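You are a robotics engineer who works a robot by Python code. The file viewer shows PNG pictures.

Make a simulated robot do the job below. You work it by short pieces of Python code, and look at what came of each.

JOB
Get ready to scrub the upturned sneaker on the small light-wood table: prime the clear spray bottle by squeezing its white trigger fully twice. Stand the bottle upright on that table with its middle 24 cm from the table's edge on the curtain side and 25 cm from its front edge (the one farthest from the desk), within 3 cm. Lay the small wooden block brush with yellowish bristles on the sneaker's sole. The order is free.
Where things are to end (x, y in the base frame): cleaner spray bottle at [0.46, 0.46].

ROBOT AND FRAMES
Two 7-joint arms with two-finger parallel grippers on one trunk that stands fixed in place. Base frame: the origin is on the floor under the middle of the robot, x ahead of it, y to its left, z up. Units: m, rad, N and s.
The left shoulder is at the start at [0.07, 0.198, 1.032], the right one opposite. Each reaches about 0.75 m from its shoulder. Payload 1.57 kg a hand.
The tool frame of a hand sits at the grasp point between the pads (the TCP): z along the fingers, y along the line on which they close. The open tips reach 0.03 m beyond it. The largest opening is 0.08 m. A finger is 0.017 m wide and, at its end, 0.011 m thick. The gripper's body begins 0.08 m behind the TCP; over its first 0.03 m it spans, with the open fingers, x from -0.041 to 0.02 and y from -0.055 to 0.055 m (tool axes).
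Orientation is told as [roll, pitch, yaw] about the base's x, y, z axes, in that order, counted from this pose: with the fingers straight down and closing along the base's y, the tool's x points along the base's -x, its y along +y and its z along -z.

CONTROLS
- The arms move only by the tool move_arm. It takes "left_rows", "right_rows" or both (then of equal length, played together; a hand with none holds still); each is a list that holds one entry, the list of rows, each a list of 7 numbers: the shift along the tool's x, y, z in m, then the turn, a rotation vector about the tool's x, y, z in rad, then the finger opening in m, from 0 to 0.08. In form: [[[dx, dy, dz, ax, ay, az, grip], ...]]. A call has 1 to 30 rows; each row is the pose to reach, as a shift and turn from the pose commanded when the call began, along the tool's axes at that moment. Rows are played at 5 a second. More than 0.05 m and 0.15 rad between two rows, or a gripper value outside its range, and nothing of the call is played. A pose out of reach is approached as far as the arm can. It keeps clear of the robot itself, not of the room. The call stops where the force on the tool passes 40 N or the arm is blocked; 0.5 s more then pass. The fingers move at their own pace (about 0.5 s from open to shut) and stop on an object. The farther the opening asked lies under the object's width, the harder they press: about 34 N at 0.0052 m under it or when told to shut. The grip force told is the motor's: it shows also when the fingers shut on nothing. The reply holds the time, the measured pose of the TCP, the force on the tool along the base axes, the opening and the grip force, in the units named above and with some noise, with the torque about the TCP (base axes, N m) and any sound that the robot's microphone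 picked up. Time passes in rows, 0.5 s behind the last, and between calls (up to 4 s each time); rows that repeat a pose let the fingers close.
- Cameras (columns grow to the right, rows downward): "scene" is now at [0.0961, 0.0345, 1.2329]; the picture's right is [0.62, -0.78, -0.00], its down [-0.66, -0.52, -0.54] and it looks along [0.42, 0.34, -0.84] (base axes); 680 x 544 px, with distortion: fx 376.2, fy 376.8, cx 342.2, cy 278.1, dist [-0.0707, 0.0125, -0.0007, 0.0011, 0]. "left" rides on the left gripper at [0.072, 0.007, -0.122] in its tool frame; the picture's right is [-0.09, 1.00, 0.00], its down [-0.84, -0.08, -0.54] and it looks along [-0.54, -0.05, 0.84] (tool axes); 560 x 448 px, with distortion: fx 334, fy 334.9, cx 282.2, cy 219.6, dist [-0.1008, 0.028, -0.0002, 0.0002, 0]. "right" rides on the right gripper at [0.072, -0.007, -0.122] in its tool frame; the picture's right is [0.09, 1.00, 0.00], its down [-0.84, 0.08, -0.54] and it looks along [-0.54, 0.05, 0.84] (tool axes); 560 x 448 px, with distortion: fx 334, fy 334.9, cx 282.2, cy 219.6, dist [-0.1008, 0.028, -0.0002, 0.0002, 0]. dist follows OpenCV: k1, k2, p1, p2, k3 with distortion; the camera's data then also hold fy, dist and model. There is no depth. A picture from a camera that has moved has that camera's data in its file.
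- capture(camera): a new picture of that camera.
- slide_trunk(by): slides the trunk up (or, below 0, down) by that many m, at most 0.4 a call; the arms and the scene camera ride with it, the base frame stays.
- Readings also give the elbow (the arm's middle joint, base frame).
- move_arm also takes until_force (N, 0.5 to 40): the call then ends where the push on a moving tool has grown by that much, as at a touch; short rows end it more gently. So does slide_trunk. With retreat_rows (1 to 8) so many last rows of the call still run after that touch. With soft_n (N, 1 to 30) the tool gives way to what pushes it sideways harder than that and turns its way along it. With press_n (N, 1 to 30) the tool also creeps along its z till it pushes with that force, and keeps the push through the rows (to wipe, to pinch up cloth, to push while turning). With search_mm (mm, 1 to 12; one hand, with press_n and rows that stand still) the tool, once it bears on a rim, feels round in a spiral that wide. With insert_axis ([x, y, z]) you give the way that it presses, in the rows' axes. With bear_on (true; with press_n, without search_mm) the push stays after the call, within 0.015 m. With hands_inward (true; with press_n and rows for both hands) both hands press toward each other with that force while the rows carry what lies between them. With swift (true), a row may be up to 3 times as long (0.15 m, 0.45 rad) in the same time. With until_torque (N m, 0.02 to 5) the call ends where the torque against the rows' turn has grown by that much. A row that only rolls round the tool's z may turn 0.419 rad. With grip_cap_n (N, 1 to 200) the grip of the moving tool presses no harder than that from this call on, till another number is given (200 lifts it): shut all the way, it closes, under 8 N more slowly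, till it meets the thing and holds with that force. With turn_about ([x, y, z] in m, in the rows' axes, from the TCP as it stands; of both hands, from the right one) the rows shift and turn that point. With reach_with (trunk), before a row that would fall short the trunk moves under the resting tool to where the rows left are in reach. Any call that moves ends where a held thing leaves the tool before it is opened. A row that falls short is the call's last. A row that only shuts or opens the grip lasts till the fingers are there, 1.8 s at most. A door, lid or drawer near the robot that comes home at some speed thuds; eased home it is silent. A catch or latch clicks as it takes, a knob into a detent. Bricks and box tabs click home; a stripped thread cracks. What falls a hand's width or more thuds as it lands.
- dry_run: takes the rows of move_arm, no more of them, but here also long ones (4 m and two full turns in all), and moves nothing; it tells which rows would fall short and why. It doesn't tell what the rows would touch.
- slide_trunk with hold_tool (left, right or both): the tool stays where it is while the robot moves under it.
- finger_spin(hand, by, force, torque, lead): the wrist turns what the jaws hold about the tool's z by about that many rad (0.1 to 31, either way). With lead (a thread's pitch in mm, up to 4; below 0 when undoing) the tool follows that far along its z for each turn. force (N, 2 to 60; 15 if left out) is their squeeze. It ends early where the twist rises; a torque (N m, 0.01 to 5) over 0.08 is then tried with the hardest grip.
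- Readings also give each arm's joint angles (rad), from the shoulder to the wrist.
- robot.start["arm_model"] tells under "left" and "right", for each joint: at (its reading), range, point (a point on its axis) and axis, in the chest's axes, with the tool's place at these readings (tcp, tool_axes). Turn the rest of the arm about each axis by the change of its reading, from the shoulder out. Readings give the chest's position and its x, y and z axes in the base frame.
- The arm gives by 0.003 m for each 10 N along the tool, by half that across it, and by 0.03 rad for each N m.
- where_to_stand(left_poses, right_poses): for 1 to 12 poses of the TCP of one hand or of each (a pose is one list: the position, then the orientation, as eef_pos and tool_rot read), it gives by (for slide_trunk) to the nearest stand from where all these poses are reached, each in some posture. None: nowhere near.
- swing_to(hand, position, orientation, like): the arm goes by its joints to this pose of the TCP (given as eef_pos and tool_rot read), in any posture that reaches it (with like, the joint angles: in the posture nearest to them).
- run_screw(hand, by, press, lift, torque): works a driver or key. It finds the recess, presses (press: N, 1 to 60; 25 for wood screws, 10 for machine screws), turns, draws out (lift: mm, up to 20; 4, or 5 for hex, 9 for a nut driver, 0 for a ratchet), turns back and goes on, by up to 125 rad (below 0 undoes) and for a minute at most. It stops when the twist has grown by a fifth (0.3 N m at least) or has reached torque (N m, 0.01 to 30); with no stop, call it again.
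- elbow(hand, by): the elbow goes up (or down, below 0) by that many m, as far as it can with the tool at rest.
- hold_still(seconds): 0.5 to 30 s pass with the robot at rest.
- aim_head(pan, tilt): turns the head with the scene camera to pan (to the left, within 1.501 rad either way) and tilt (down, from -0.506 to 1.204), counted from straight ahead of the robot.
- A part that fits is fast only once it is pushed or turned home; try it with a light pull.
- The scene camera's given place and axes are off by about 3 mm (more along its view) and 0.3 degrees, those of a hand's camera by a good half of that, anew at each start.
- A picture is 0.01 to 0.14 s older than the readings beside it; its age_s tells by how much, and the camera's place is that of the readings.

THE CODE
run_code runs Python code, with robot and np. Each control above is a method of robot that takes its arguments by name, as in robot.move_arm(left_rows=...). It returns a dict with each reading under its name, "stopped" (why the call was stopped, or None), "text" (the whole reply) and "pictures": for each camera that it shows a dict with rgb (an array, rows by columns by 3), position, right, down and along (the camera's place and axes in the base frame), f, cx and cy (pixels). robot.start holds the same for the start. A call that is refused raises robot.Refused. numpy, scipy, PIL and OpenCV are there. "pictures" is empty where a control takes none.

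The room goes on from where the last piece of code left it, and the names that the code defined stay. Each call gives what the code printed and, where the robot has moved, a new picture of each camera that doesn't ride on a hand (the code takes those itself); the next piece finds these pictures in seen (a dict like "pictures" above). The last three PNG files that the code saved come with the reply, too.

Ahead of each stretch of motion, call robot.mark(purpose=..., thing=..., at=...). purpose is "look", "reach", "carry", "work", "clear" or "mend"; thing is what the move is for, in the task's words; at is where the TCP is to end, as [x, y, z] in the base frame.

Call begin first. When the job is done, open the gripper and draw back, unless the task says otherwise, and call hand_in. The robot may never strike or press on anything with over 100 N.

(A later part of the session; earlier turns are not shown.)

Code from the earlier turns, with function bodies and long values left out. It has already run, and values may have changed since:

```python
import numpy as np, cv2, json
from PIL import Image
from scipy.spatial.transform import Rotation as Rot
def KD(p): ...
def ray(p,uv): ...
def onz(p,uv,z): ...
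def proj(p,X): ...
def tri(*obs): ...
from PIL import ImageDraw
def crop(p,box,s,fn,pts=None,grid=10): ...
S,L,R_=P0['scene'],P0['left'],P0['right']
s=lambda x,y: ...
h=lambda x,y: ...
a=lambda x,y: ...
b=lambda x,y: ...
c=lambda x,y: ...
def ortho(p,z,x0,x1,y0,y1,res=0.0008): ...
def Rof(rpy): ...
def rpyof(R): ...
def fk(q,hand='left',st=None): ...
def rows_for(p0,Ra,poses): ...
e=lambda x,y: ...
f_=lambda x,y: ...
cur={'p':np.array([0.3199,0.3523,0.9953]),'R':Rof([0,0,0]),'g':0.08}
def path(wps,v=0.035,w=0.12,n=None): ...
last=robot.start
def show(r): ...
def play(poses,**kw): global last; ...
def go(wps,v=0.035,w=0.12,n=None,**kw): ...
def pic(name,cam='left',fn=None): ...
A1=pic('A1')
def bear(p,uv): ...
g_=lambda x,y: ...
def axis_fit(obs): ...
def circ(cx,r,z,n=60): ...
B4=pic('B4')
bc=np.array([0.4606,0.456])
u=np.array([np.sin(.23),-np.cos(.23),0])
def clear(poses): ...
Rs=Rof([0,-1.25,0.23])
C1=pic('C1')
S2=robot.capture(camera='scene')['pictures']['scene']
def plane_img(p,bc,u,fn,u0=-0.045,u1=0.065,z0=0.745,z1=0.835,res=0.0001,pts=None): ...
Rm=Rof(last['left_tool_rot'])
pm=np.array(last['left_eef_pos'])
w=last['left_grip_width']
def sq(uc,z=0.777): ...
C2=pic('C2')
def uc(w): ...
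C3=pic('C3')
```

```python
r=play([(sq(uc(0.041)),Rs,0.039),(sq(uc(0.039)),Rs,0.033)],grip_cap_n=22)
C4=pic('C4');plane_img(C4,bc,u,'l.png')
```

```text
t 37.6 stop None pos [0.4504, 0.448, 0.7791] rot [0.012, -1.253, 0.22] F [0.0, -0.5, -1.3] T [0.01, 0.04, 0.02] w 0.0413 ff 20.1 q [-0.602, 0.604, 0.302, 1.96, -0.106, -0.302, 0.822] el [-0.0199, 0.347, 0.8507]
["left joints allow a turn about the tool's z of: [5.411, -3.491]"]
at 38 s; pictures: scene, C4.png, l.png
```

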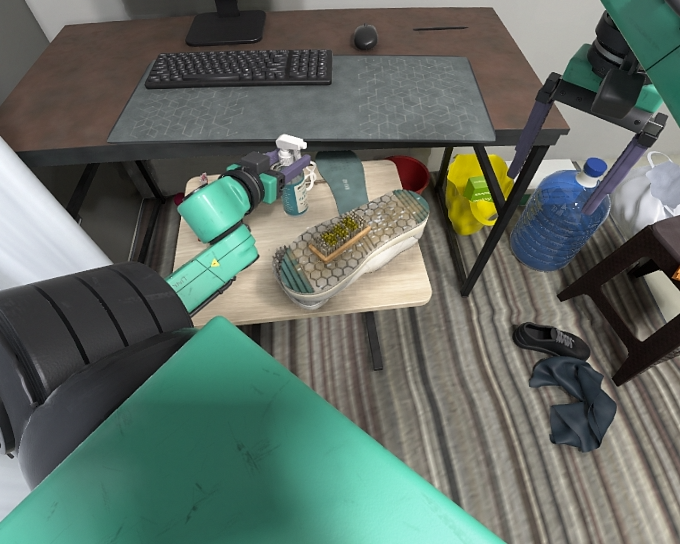

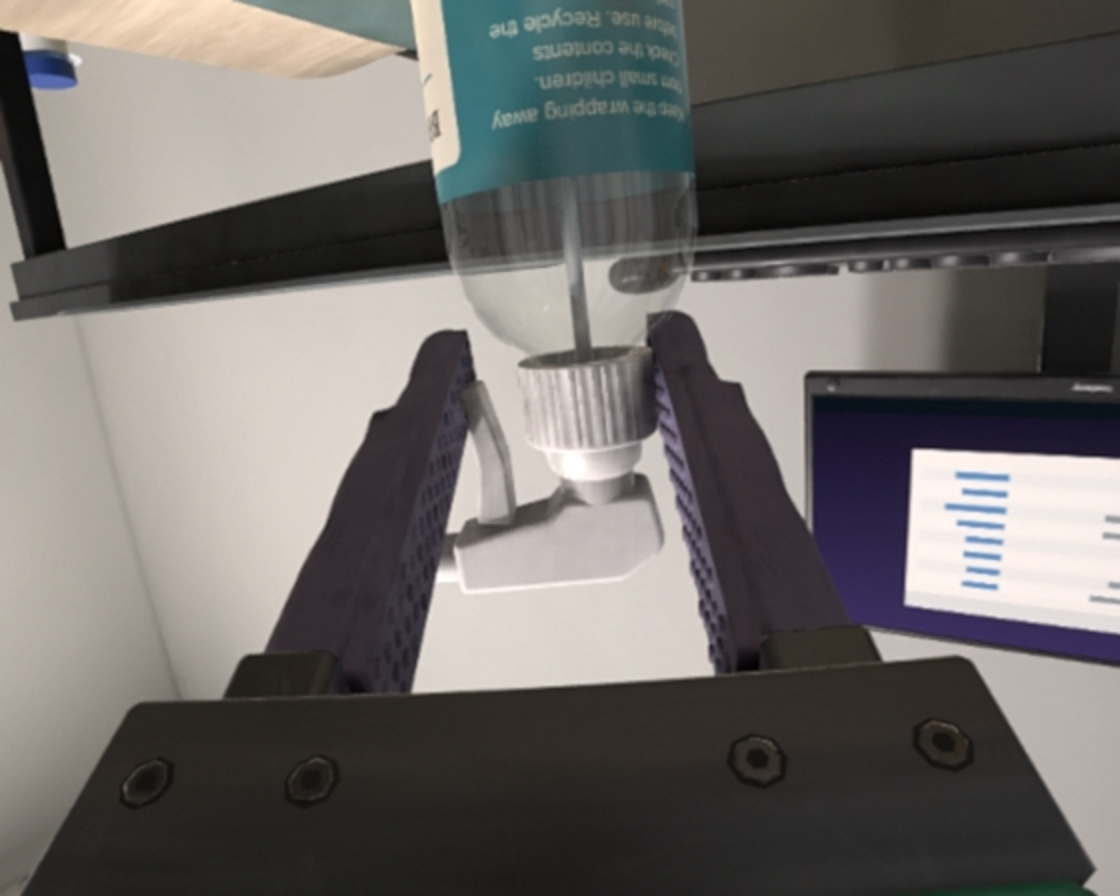

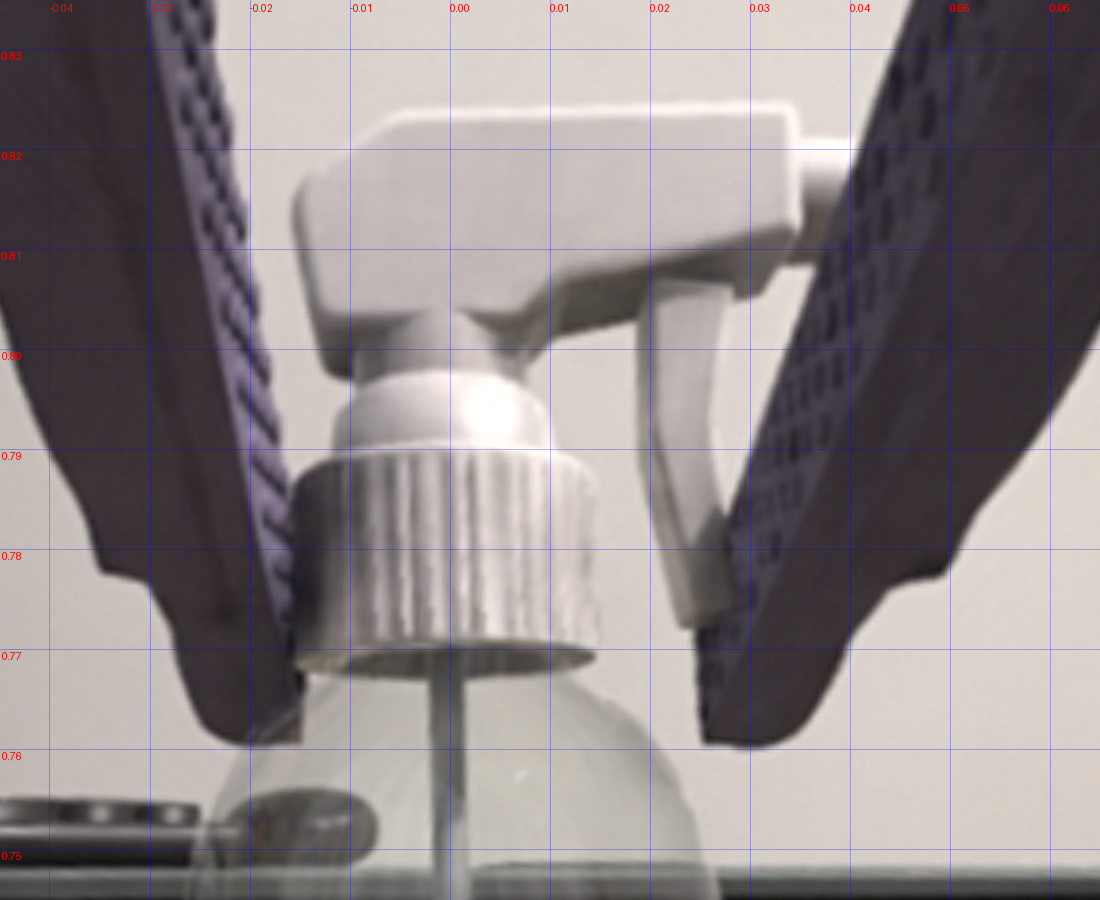

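```python
r=play([(sq(uc(w)-0.0007),Rs,w) for w in [0.045,0.049,0.053,0.057,0.062]])
C5=pic('C5');plane_img(C5,bc,u,'l.png')
```

```text
t 39.9 stop None pos [0.4507, 0.4423, 0.7792] rot [0.014, -1.251, 0.222] F [0.0, 0.4, -0.3] T [-0.01, 0.02, -0.03] w 0.0615 ff 0.0 q [-0.595, 0.59, 0.288, 1.976, -0.12, -0.321, 0.82] el [-0.0217, 0.3447, 0.848]
["left joints allow a turn about the tool's z of: [5.411, -3.316]"]
at 40 s; pictures: scene, C5.png, l.png
```

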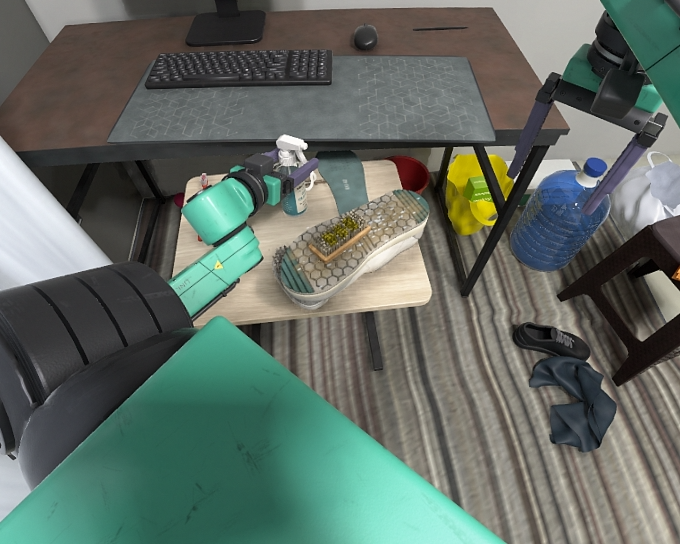

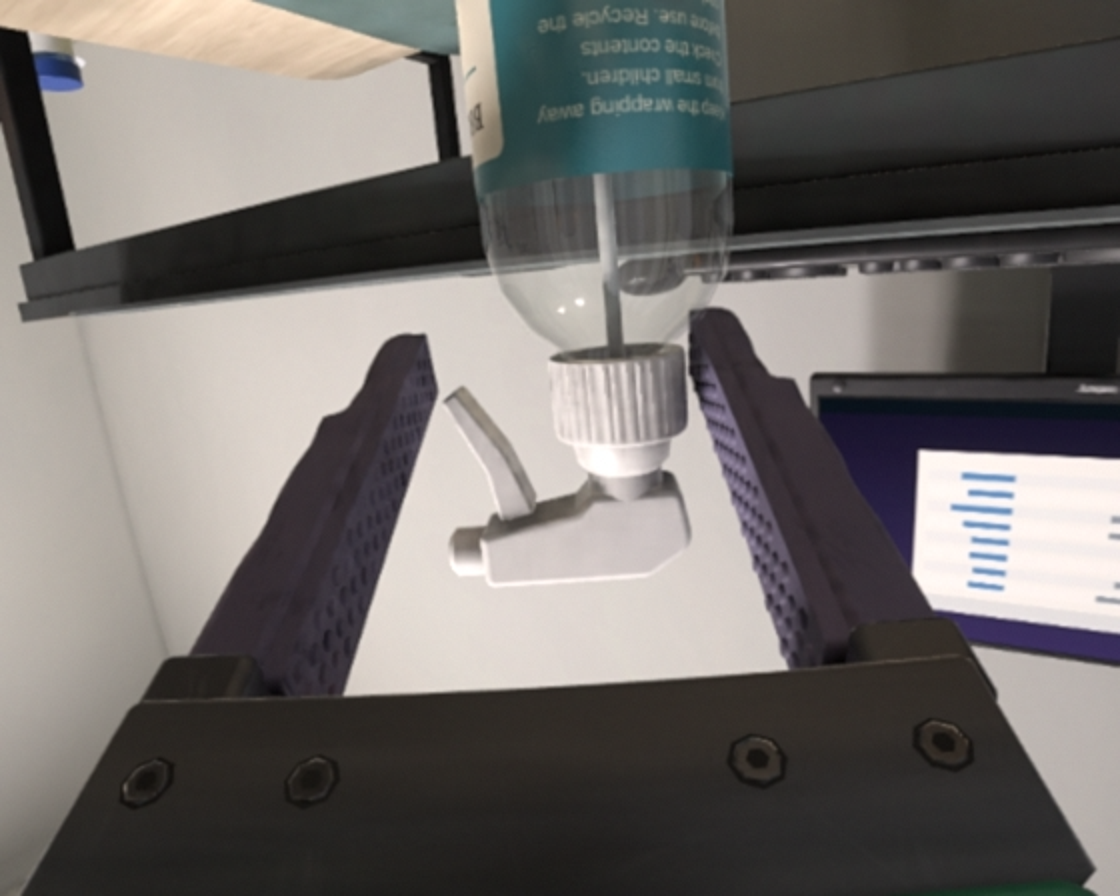

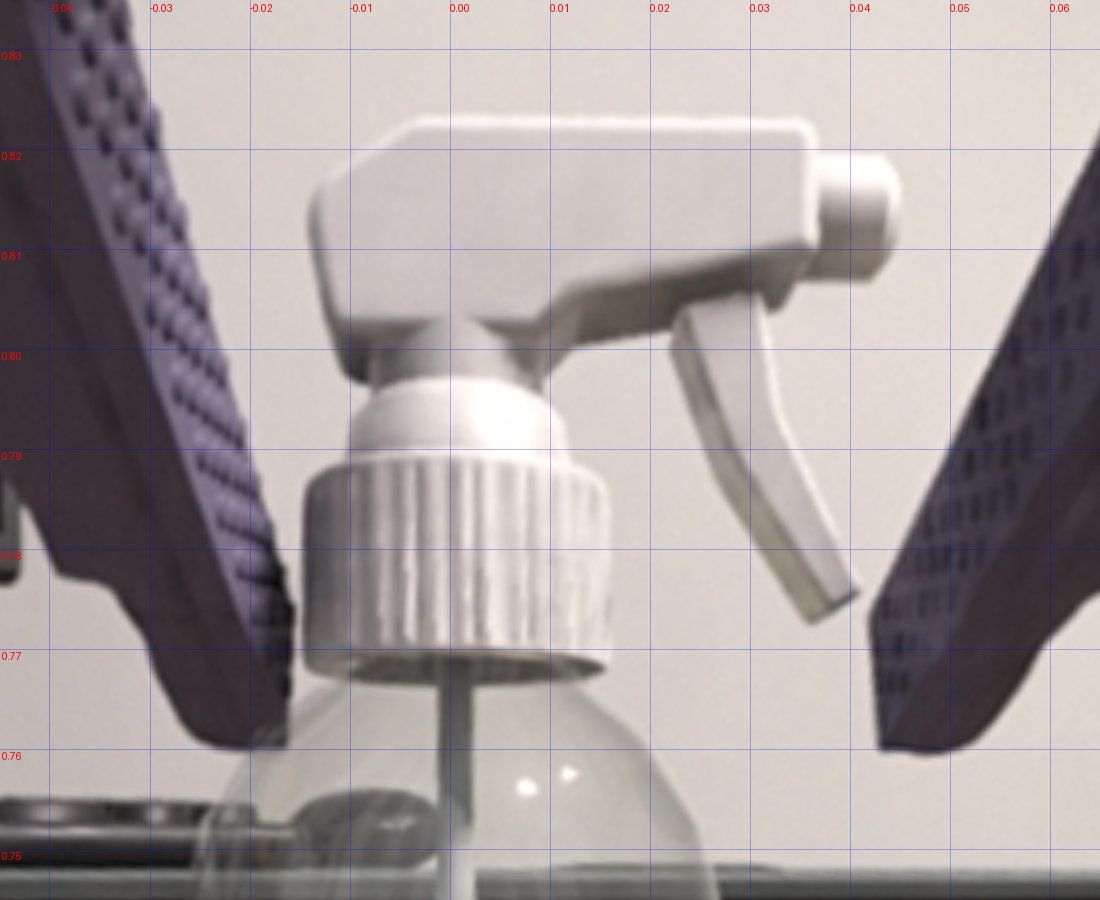

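```python
robot.mark(purpose='work',thing='white trigger of the spray bottle',at=[float(x) for x in sq(uc(0.041))])
r=play([(sq(uc(max(w,0.041))-0.0007),Rs,w) for w in [0.055,0.051,0.047,0.043,0.033,0.033]])
C6=pic('C6');plane_img(C6,bc,u,'l.png')
```

```text
t 41.4 stop stopped in row 4 (left hand): the held thing left the tool; the commanded pose is now the measured one pos [0.4516, 0.4482, 0.7777] rot [0.02, -1.253, 0.213] F [0.3, -0.4, -0.7] T [-0.03, 0.01, 0.0] w 0.0428 ff 6.1 q [-0.602, 0.595, 0.3, 1.963, -0.112, -0.302, 0.819] el [-0.022, 0.3462, 0.8479]
["left joints allow a turn about the tool's z of: [5.411, -3.316]", 'heard: click', 'stopped in row 4 (left hand): the held thing left the tool; the commanded pose is now the measured one']
at 41 s; pictures: scene, C6.png, l.png
```

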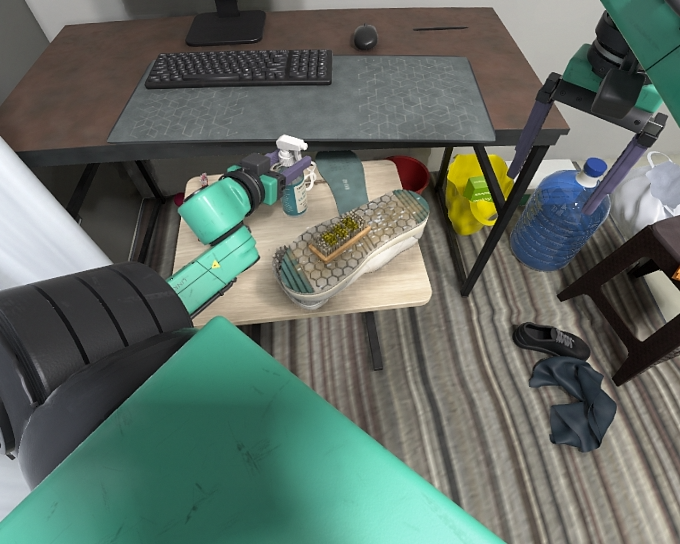

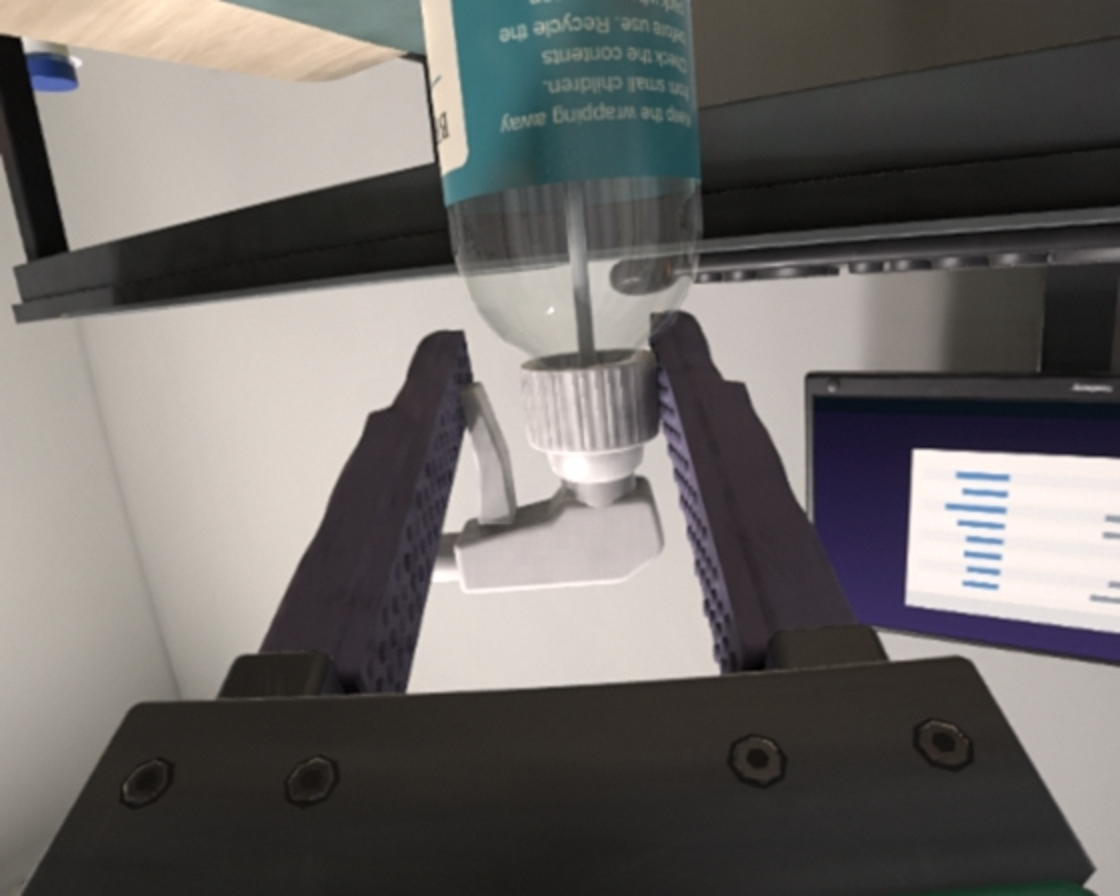

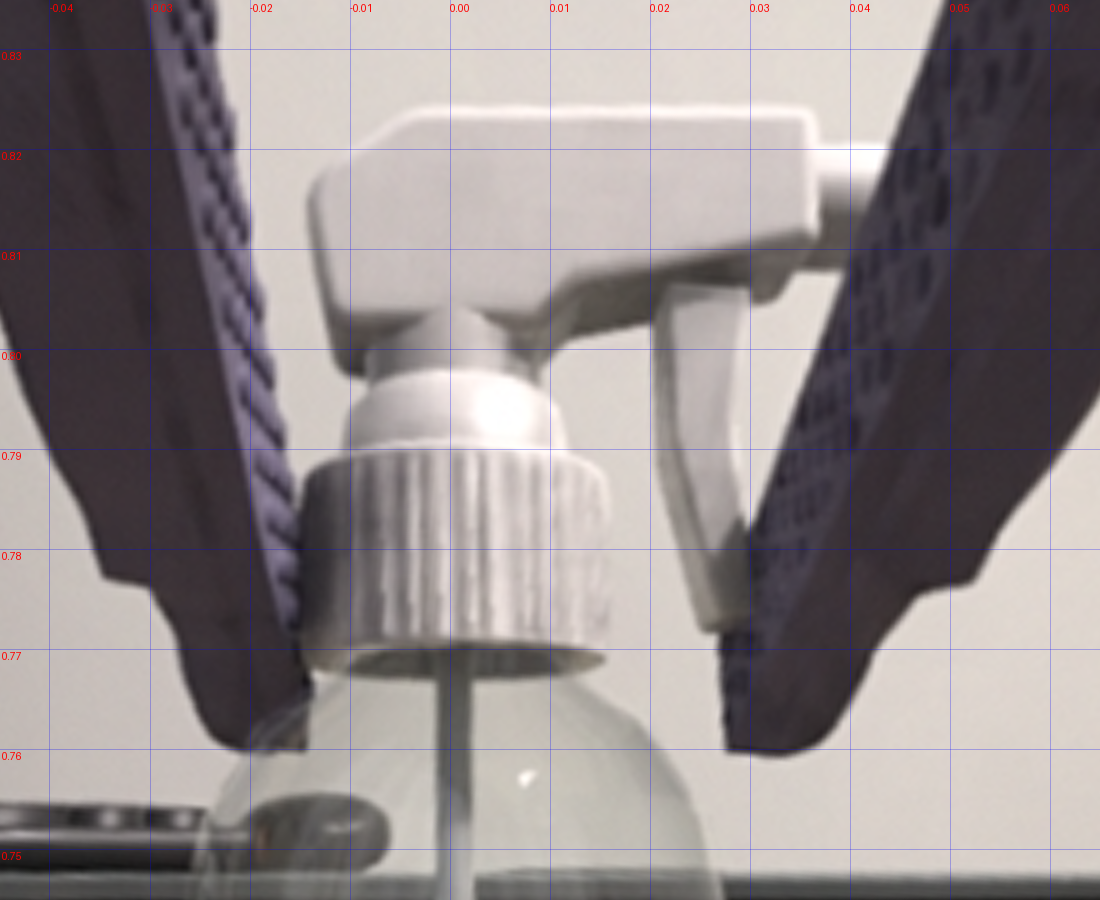

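```python
r=play([(cur['p'],Rs,0.033)])
C7=pic('C7');plane_img(C7,bc,u,'l.png')
p0=cur['p'].copy()
p1=p0+u*0.007
Rr=Rof([0,-0.8,0.25])
sv=dict(cur);cur['p']=p1;cur['g']=0.074
out=[(p1-0.05*Rs[:,2],Rs,0.078),(p1-0.068*Rs[:,2]+[0,0,0.025],Rof([0,-1.1,0.24]),0.08),([0.385,0.43,0.88],Rr,0.08)]
ps=path(out,v=0.025);cur.update(sv)
print(clear(ps));print(robot.dry_run(left_rows=[rows_for(cur['p'],cur['R'],ps)])['text'])
```

```text
t 42.3 stop None pos [0.4518, 0.4487, 0.7777] rot [0.025, -1.254, 0.21] F [-0.1, -0.3, 0.7] T [0.04, 0.04, 0.03] w 0.0416 ff 19.9 q [-0.6, 0.593, 0.3, 1.96, -0.113, -0.302, 0.817] el [-0.0236, 0.3457, 0.8491]
["left joints allow a turn about the tool's z of: [5.411, -3.316]"]
[0.007 0.014 0.028 0.041 0.046 0.052 0.058 0.065]
every row is in reach
at 42 s; pictures: scene, C7.png, l.png
```

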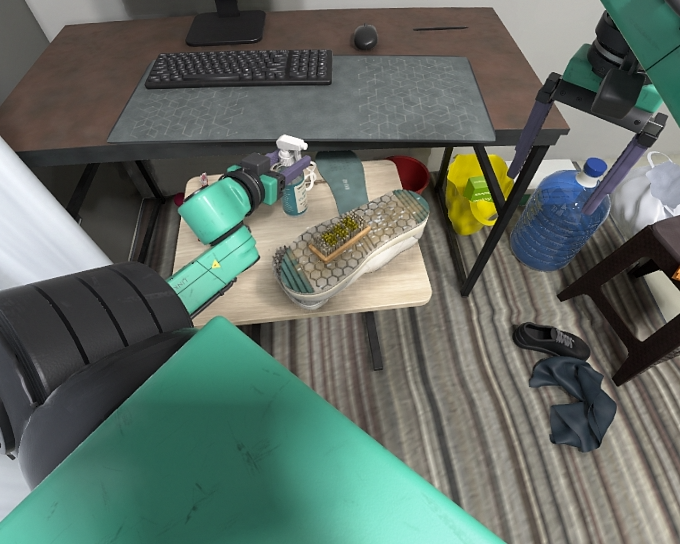

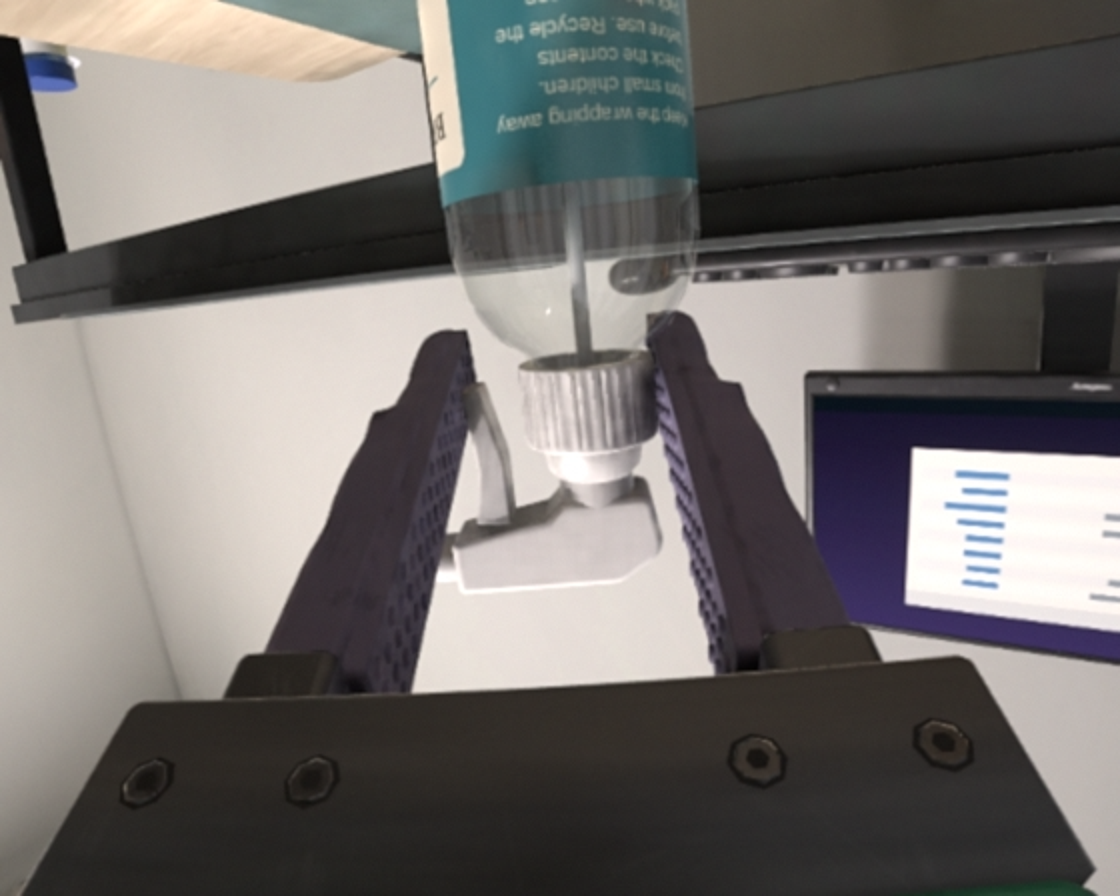

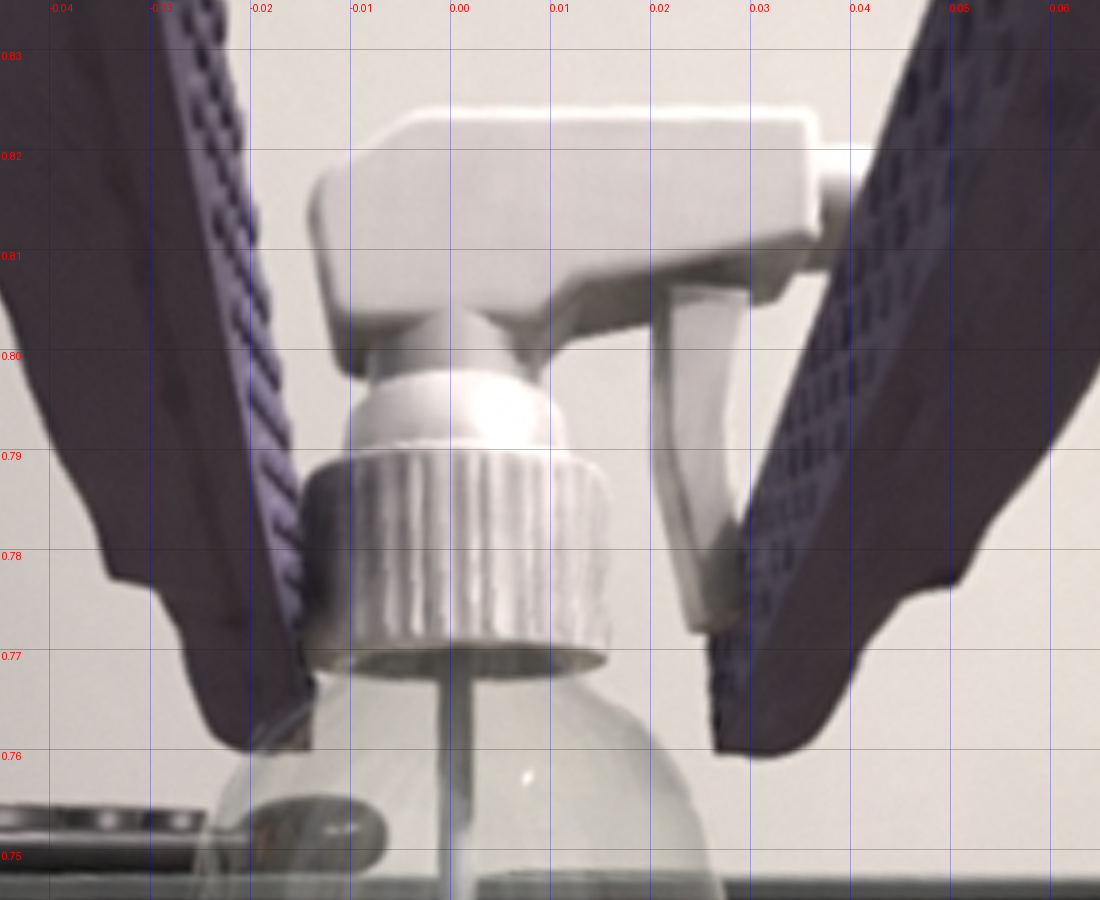

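```python
robot.mark(purpose='clear',thing='clear spray bottle',at=[0.37,0.43,0.90])
r=play([(p0+u*(min(w,0.0555)-0.0415)/2,Rs,w) for w in [0.045,0.049,0.053,0.057,0.064,0.076]])
if not r['stopped'] and r['left_grip_width']>0.07:
    out[-1]=([0.37,0.43,0.90],Rof([0,-0.7,0.25]),0.08)
    r=go(out,v=0.025)
D1=pic('D1');S3=robot.capture(camera='scene')['pictures']['scene']
crop(S3,(160,110,450,330),4.5,'s.png',grid=20,pts=proj(S3,circ([0.46,0.458],0.027,0.646,24)))
Image.fromarray(np.abs(S3['rgb'].astype(int)-S['rgb']).astype(np.uint8)).resize((1020,816)).save('d.png')
```

```text
t 43.5 stop None pos [0.452, 0.4408, 0.7784] rot [0.023, -1.255, 0.214] F [-0.2, -0.5, -0.4] T [0.01, -0.02, -0.01] w 0.076 ff 0.0 q [-0.588, 0.574, 0.284, 1.976, -0.133, -0.319, 0.813] el [-0.0222, 0.3399, 0.8456]
["left joints allow a turn about the tool's z of: [5.411, -3.142]"]
t 47.2 stop None pos [0.3693, 0.4278, 0.9017] rot [0.016, -0.703, 0.241] F [0.4, -0.3, 0.0] T [0.01, -0.01, 0.01] w 0.079 ff 0.1 q [0.08, 0.379, 0.628, 2.443, 0.506, -1.974, 0.045] el [0.1082, 0.3036, 0.8093]
["left joints allow a turn about the tool's z of: [3.316, -2.967]"]
at 47 s; pictures: scene, D1.png, s.png, d.png
```

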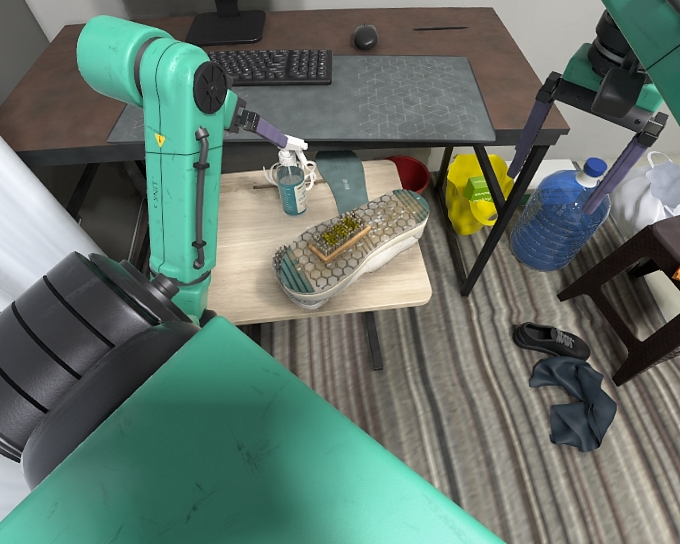

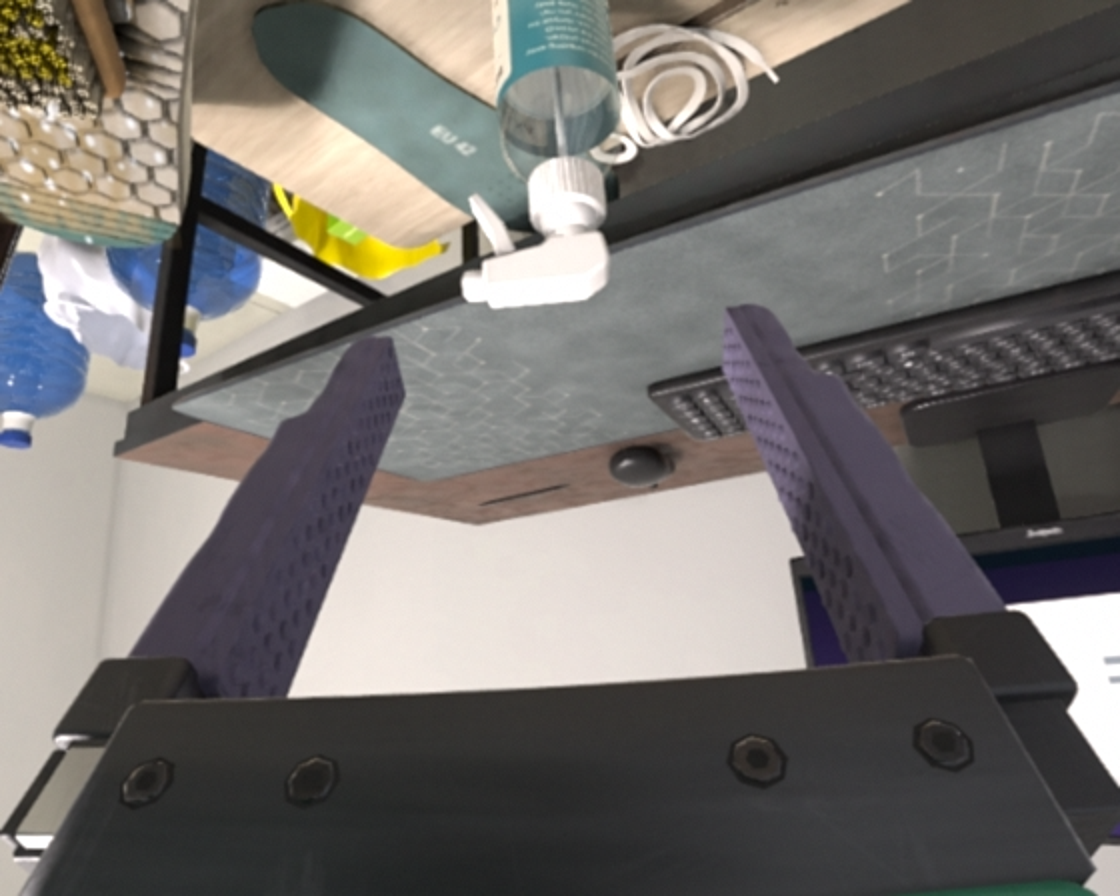

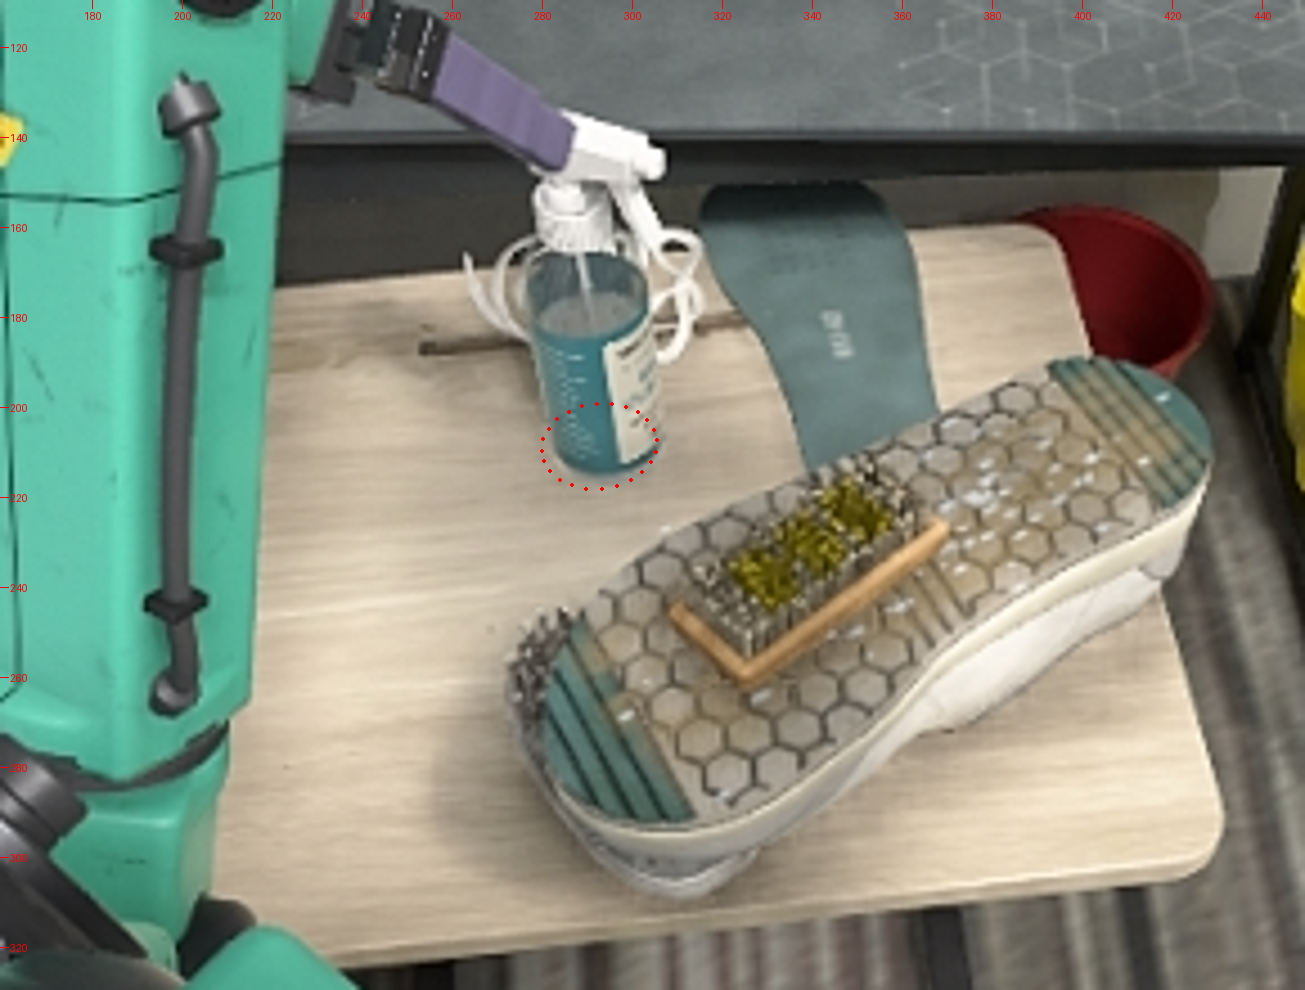

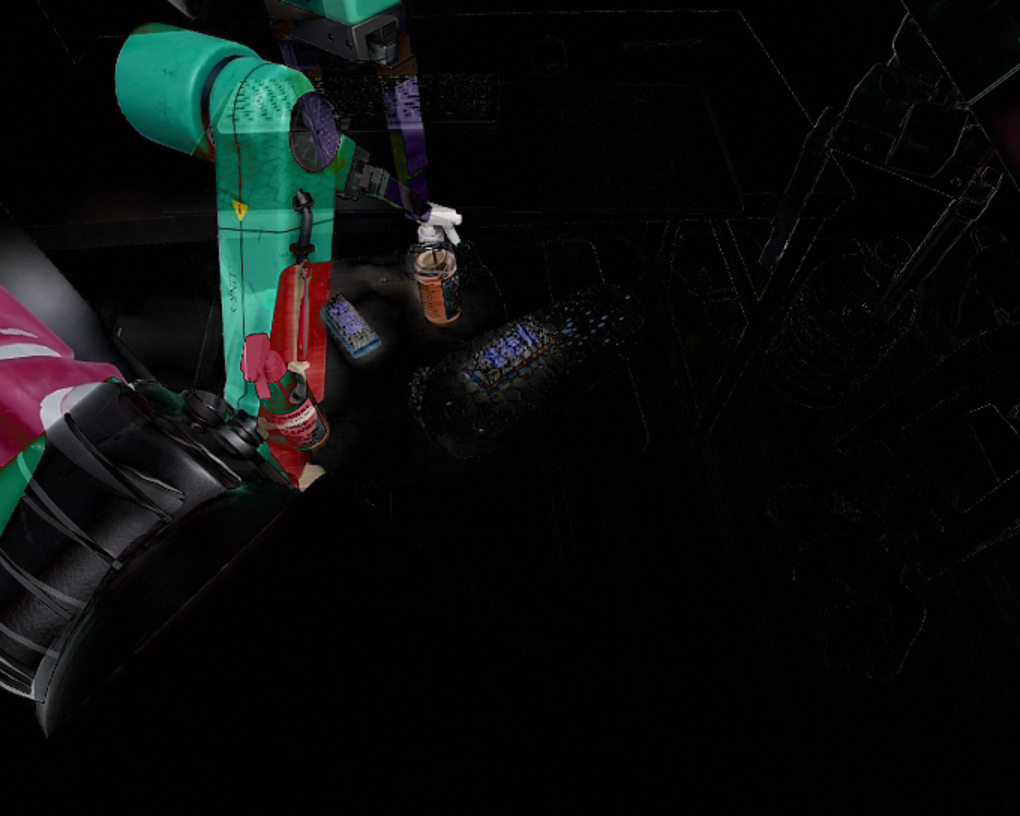

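```python
guess=np.array([0.461,0.457]);k=lambda x,y:(160+x/4.5-.5,110+y/4.5-.5)
x,res=axis_fit([(S3,k(536,350)),(S3,k(654,345)),(D1,h(494,40)),(D1,h(612,40))]);print(x,res)
print('from curtain edge',(0.335-(x[1]-x[0]))/2**.5,'from front edge',(x[0]+x[1]-0.5635)/2**.5)
```

```text
[0.4656 0.457  0.0266] [-0.0009 -0.0007  0.0007  0.0008]
from curtain edge 0.24296897748624546 from front edge 0.2538629958791313
at 47 s; pictures: none, as the robot has not moved
```

Request:
hand_in()

```text
Handed in.
```

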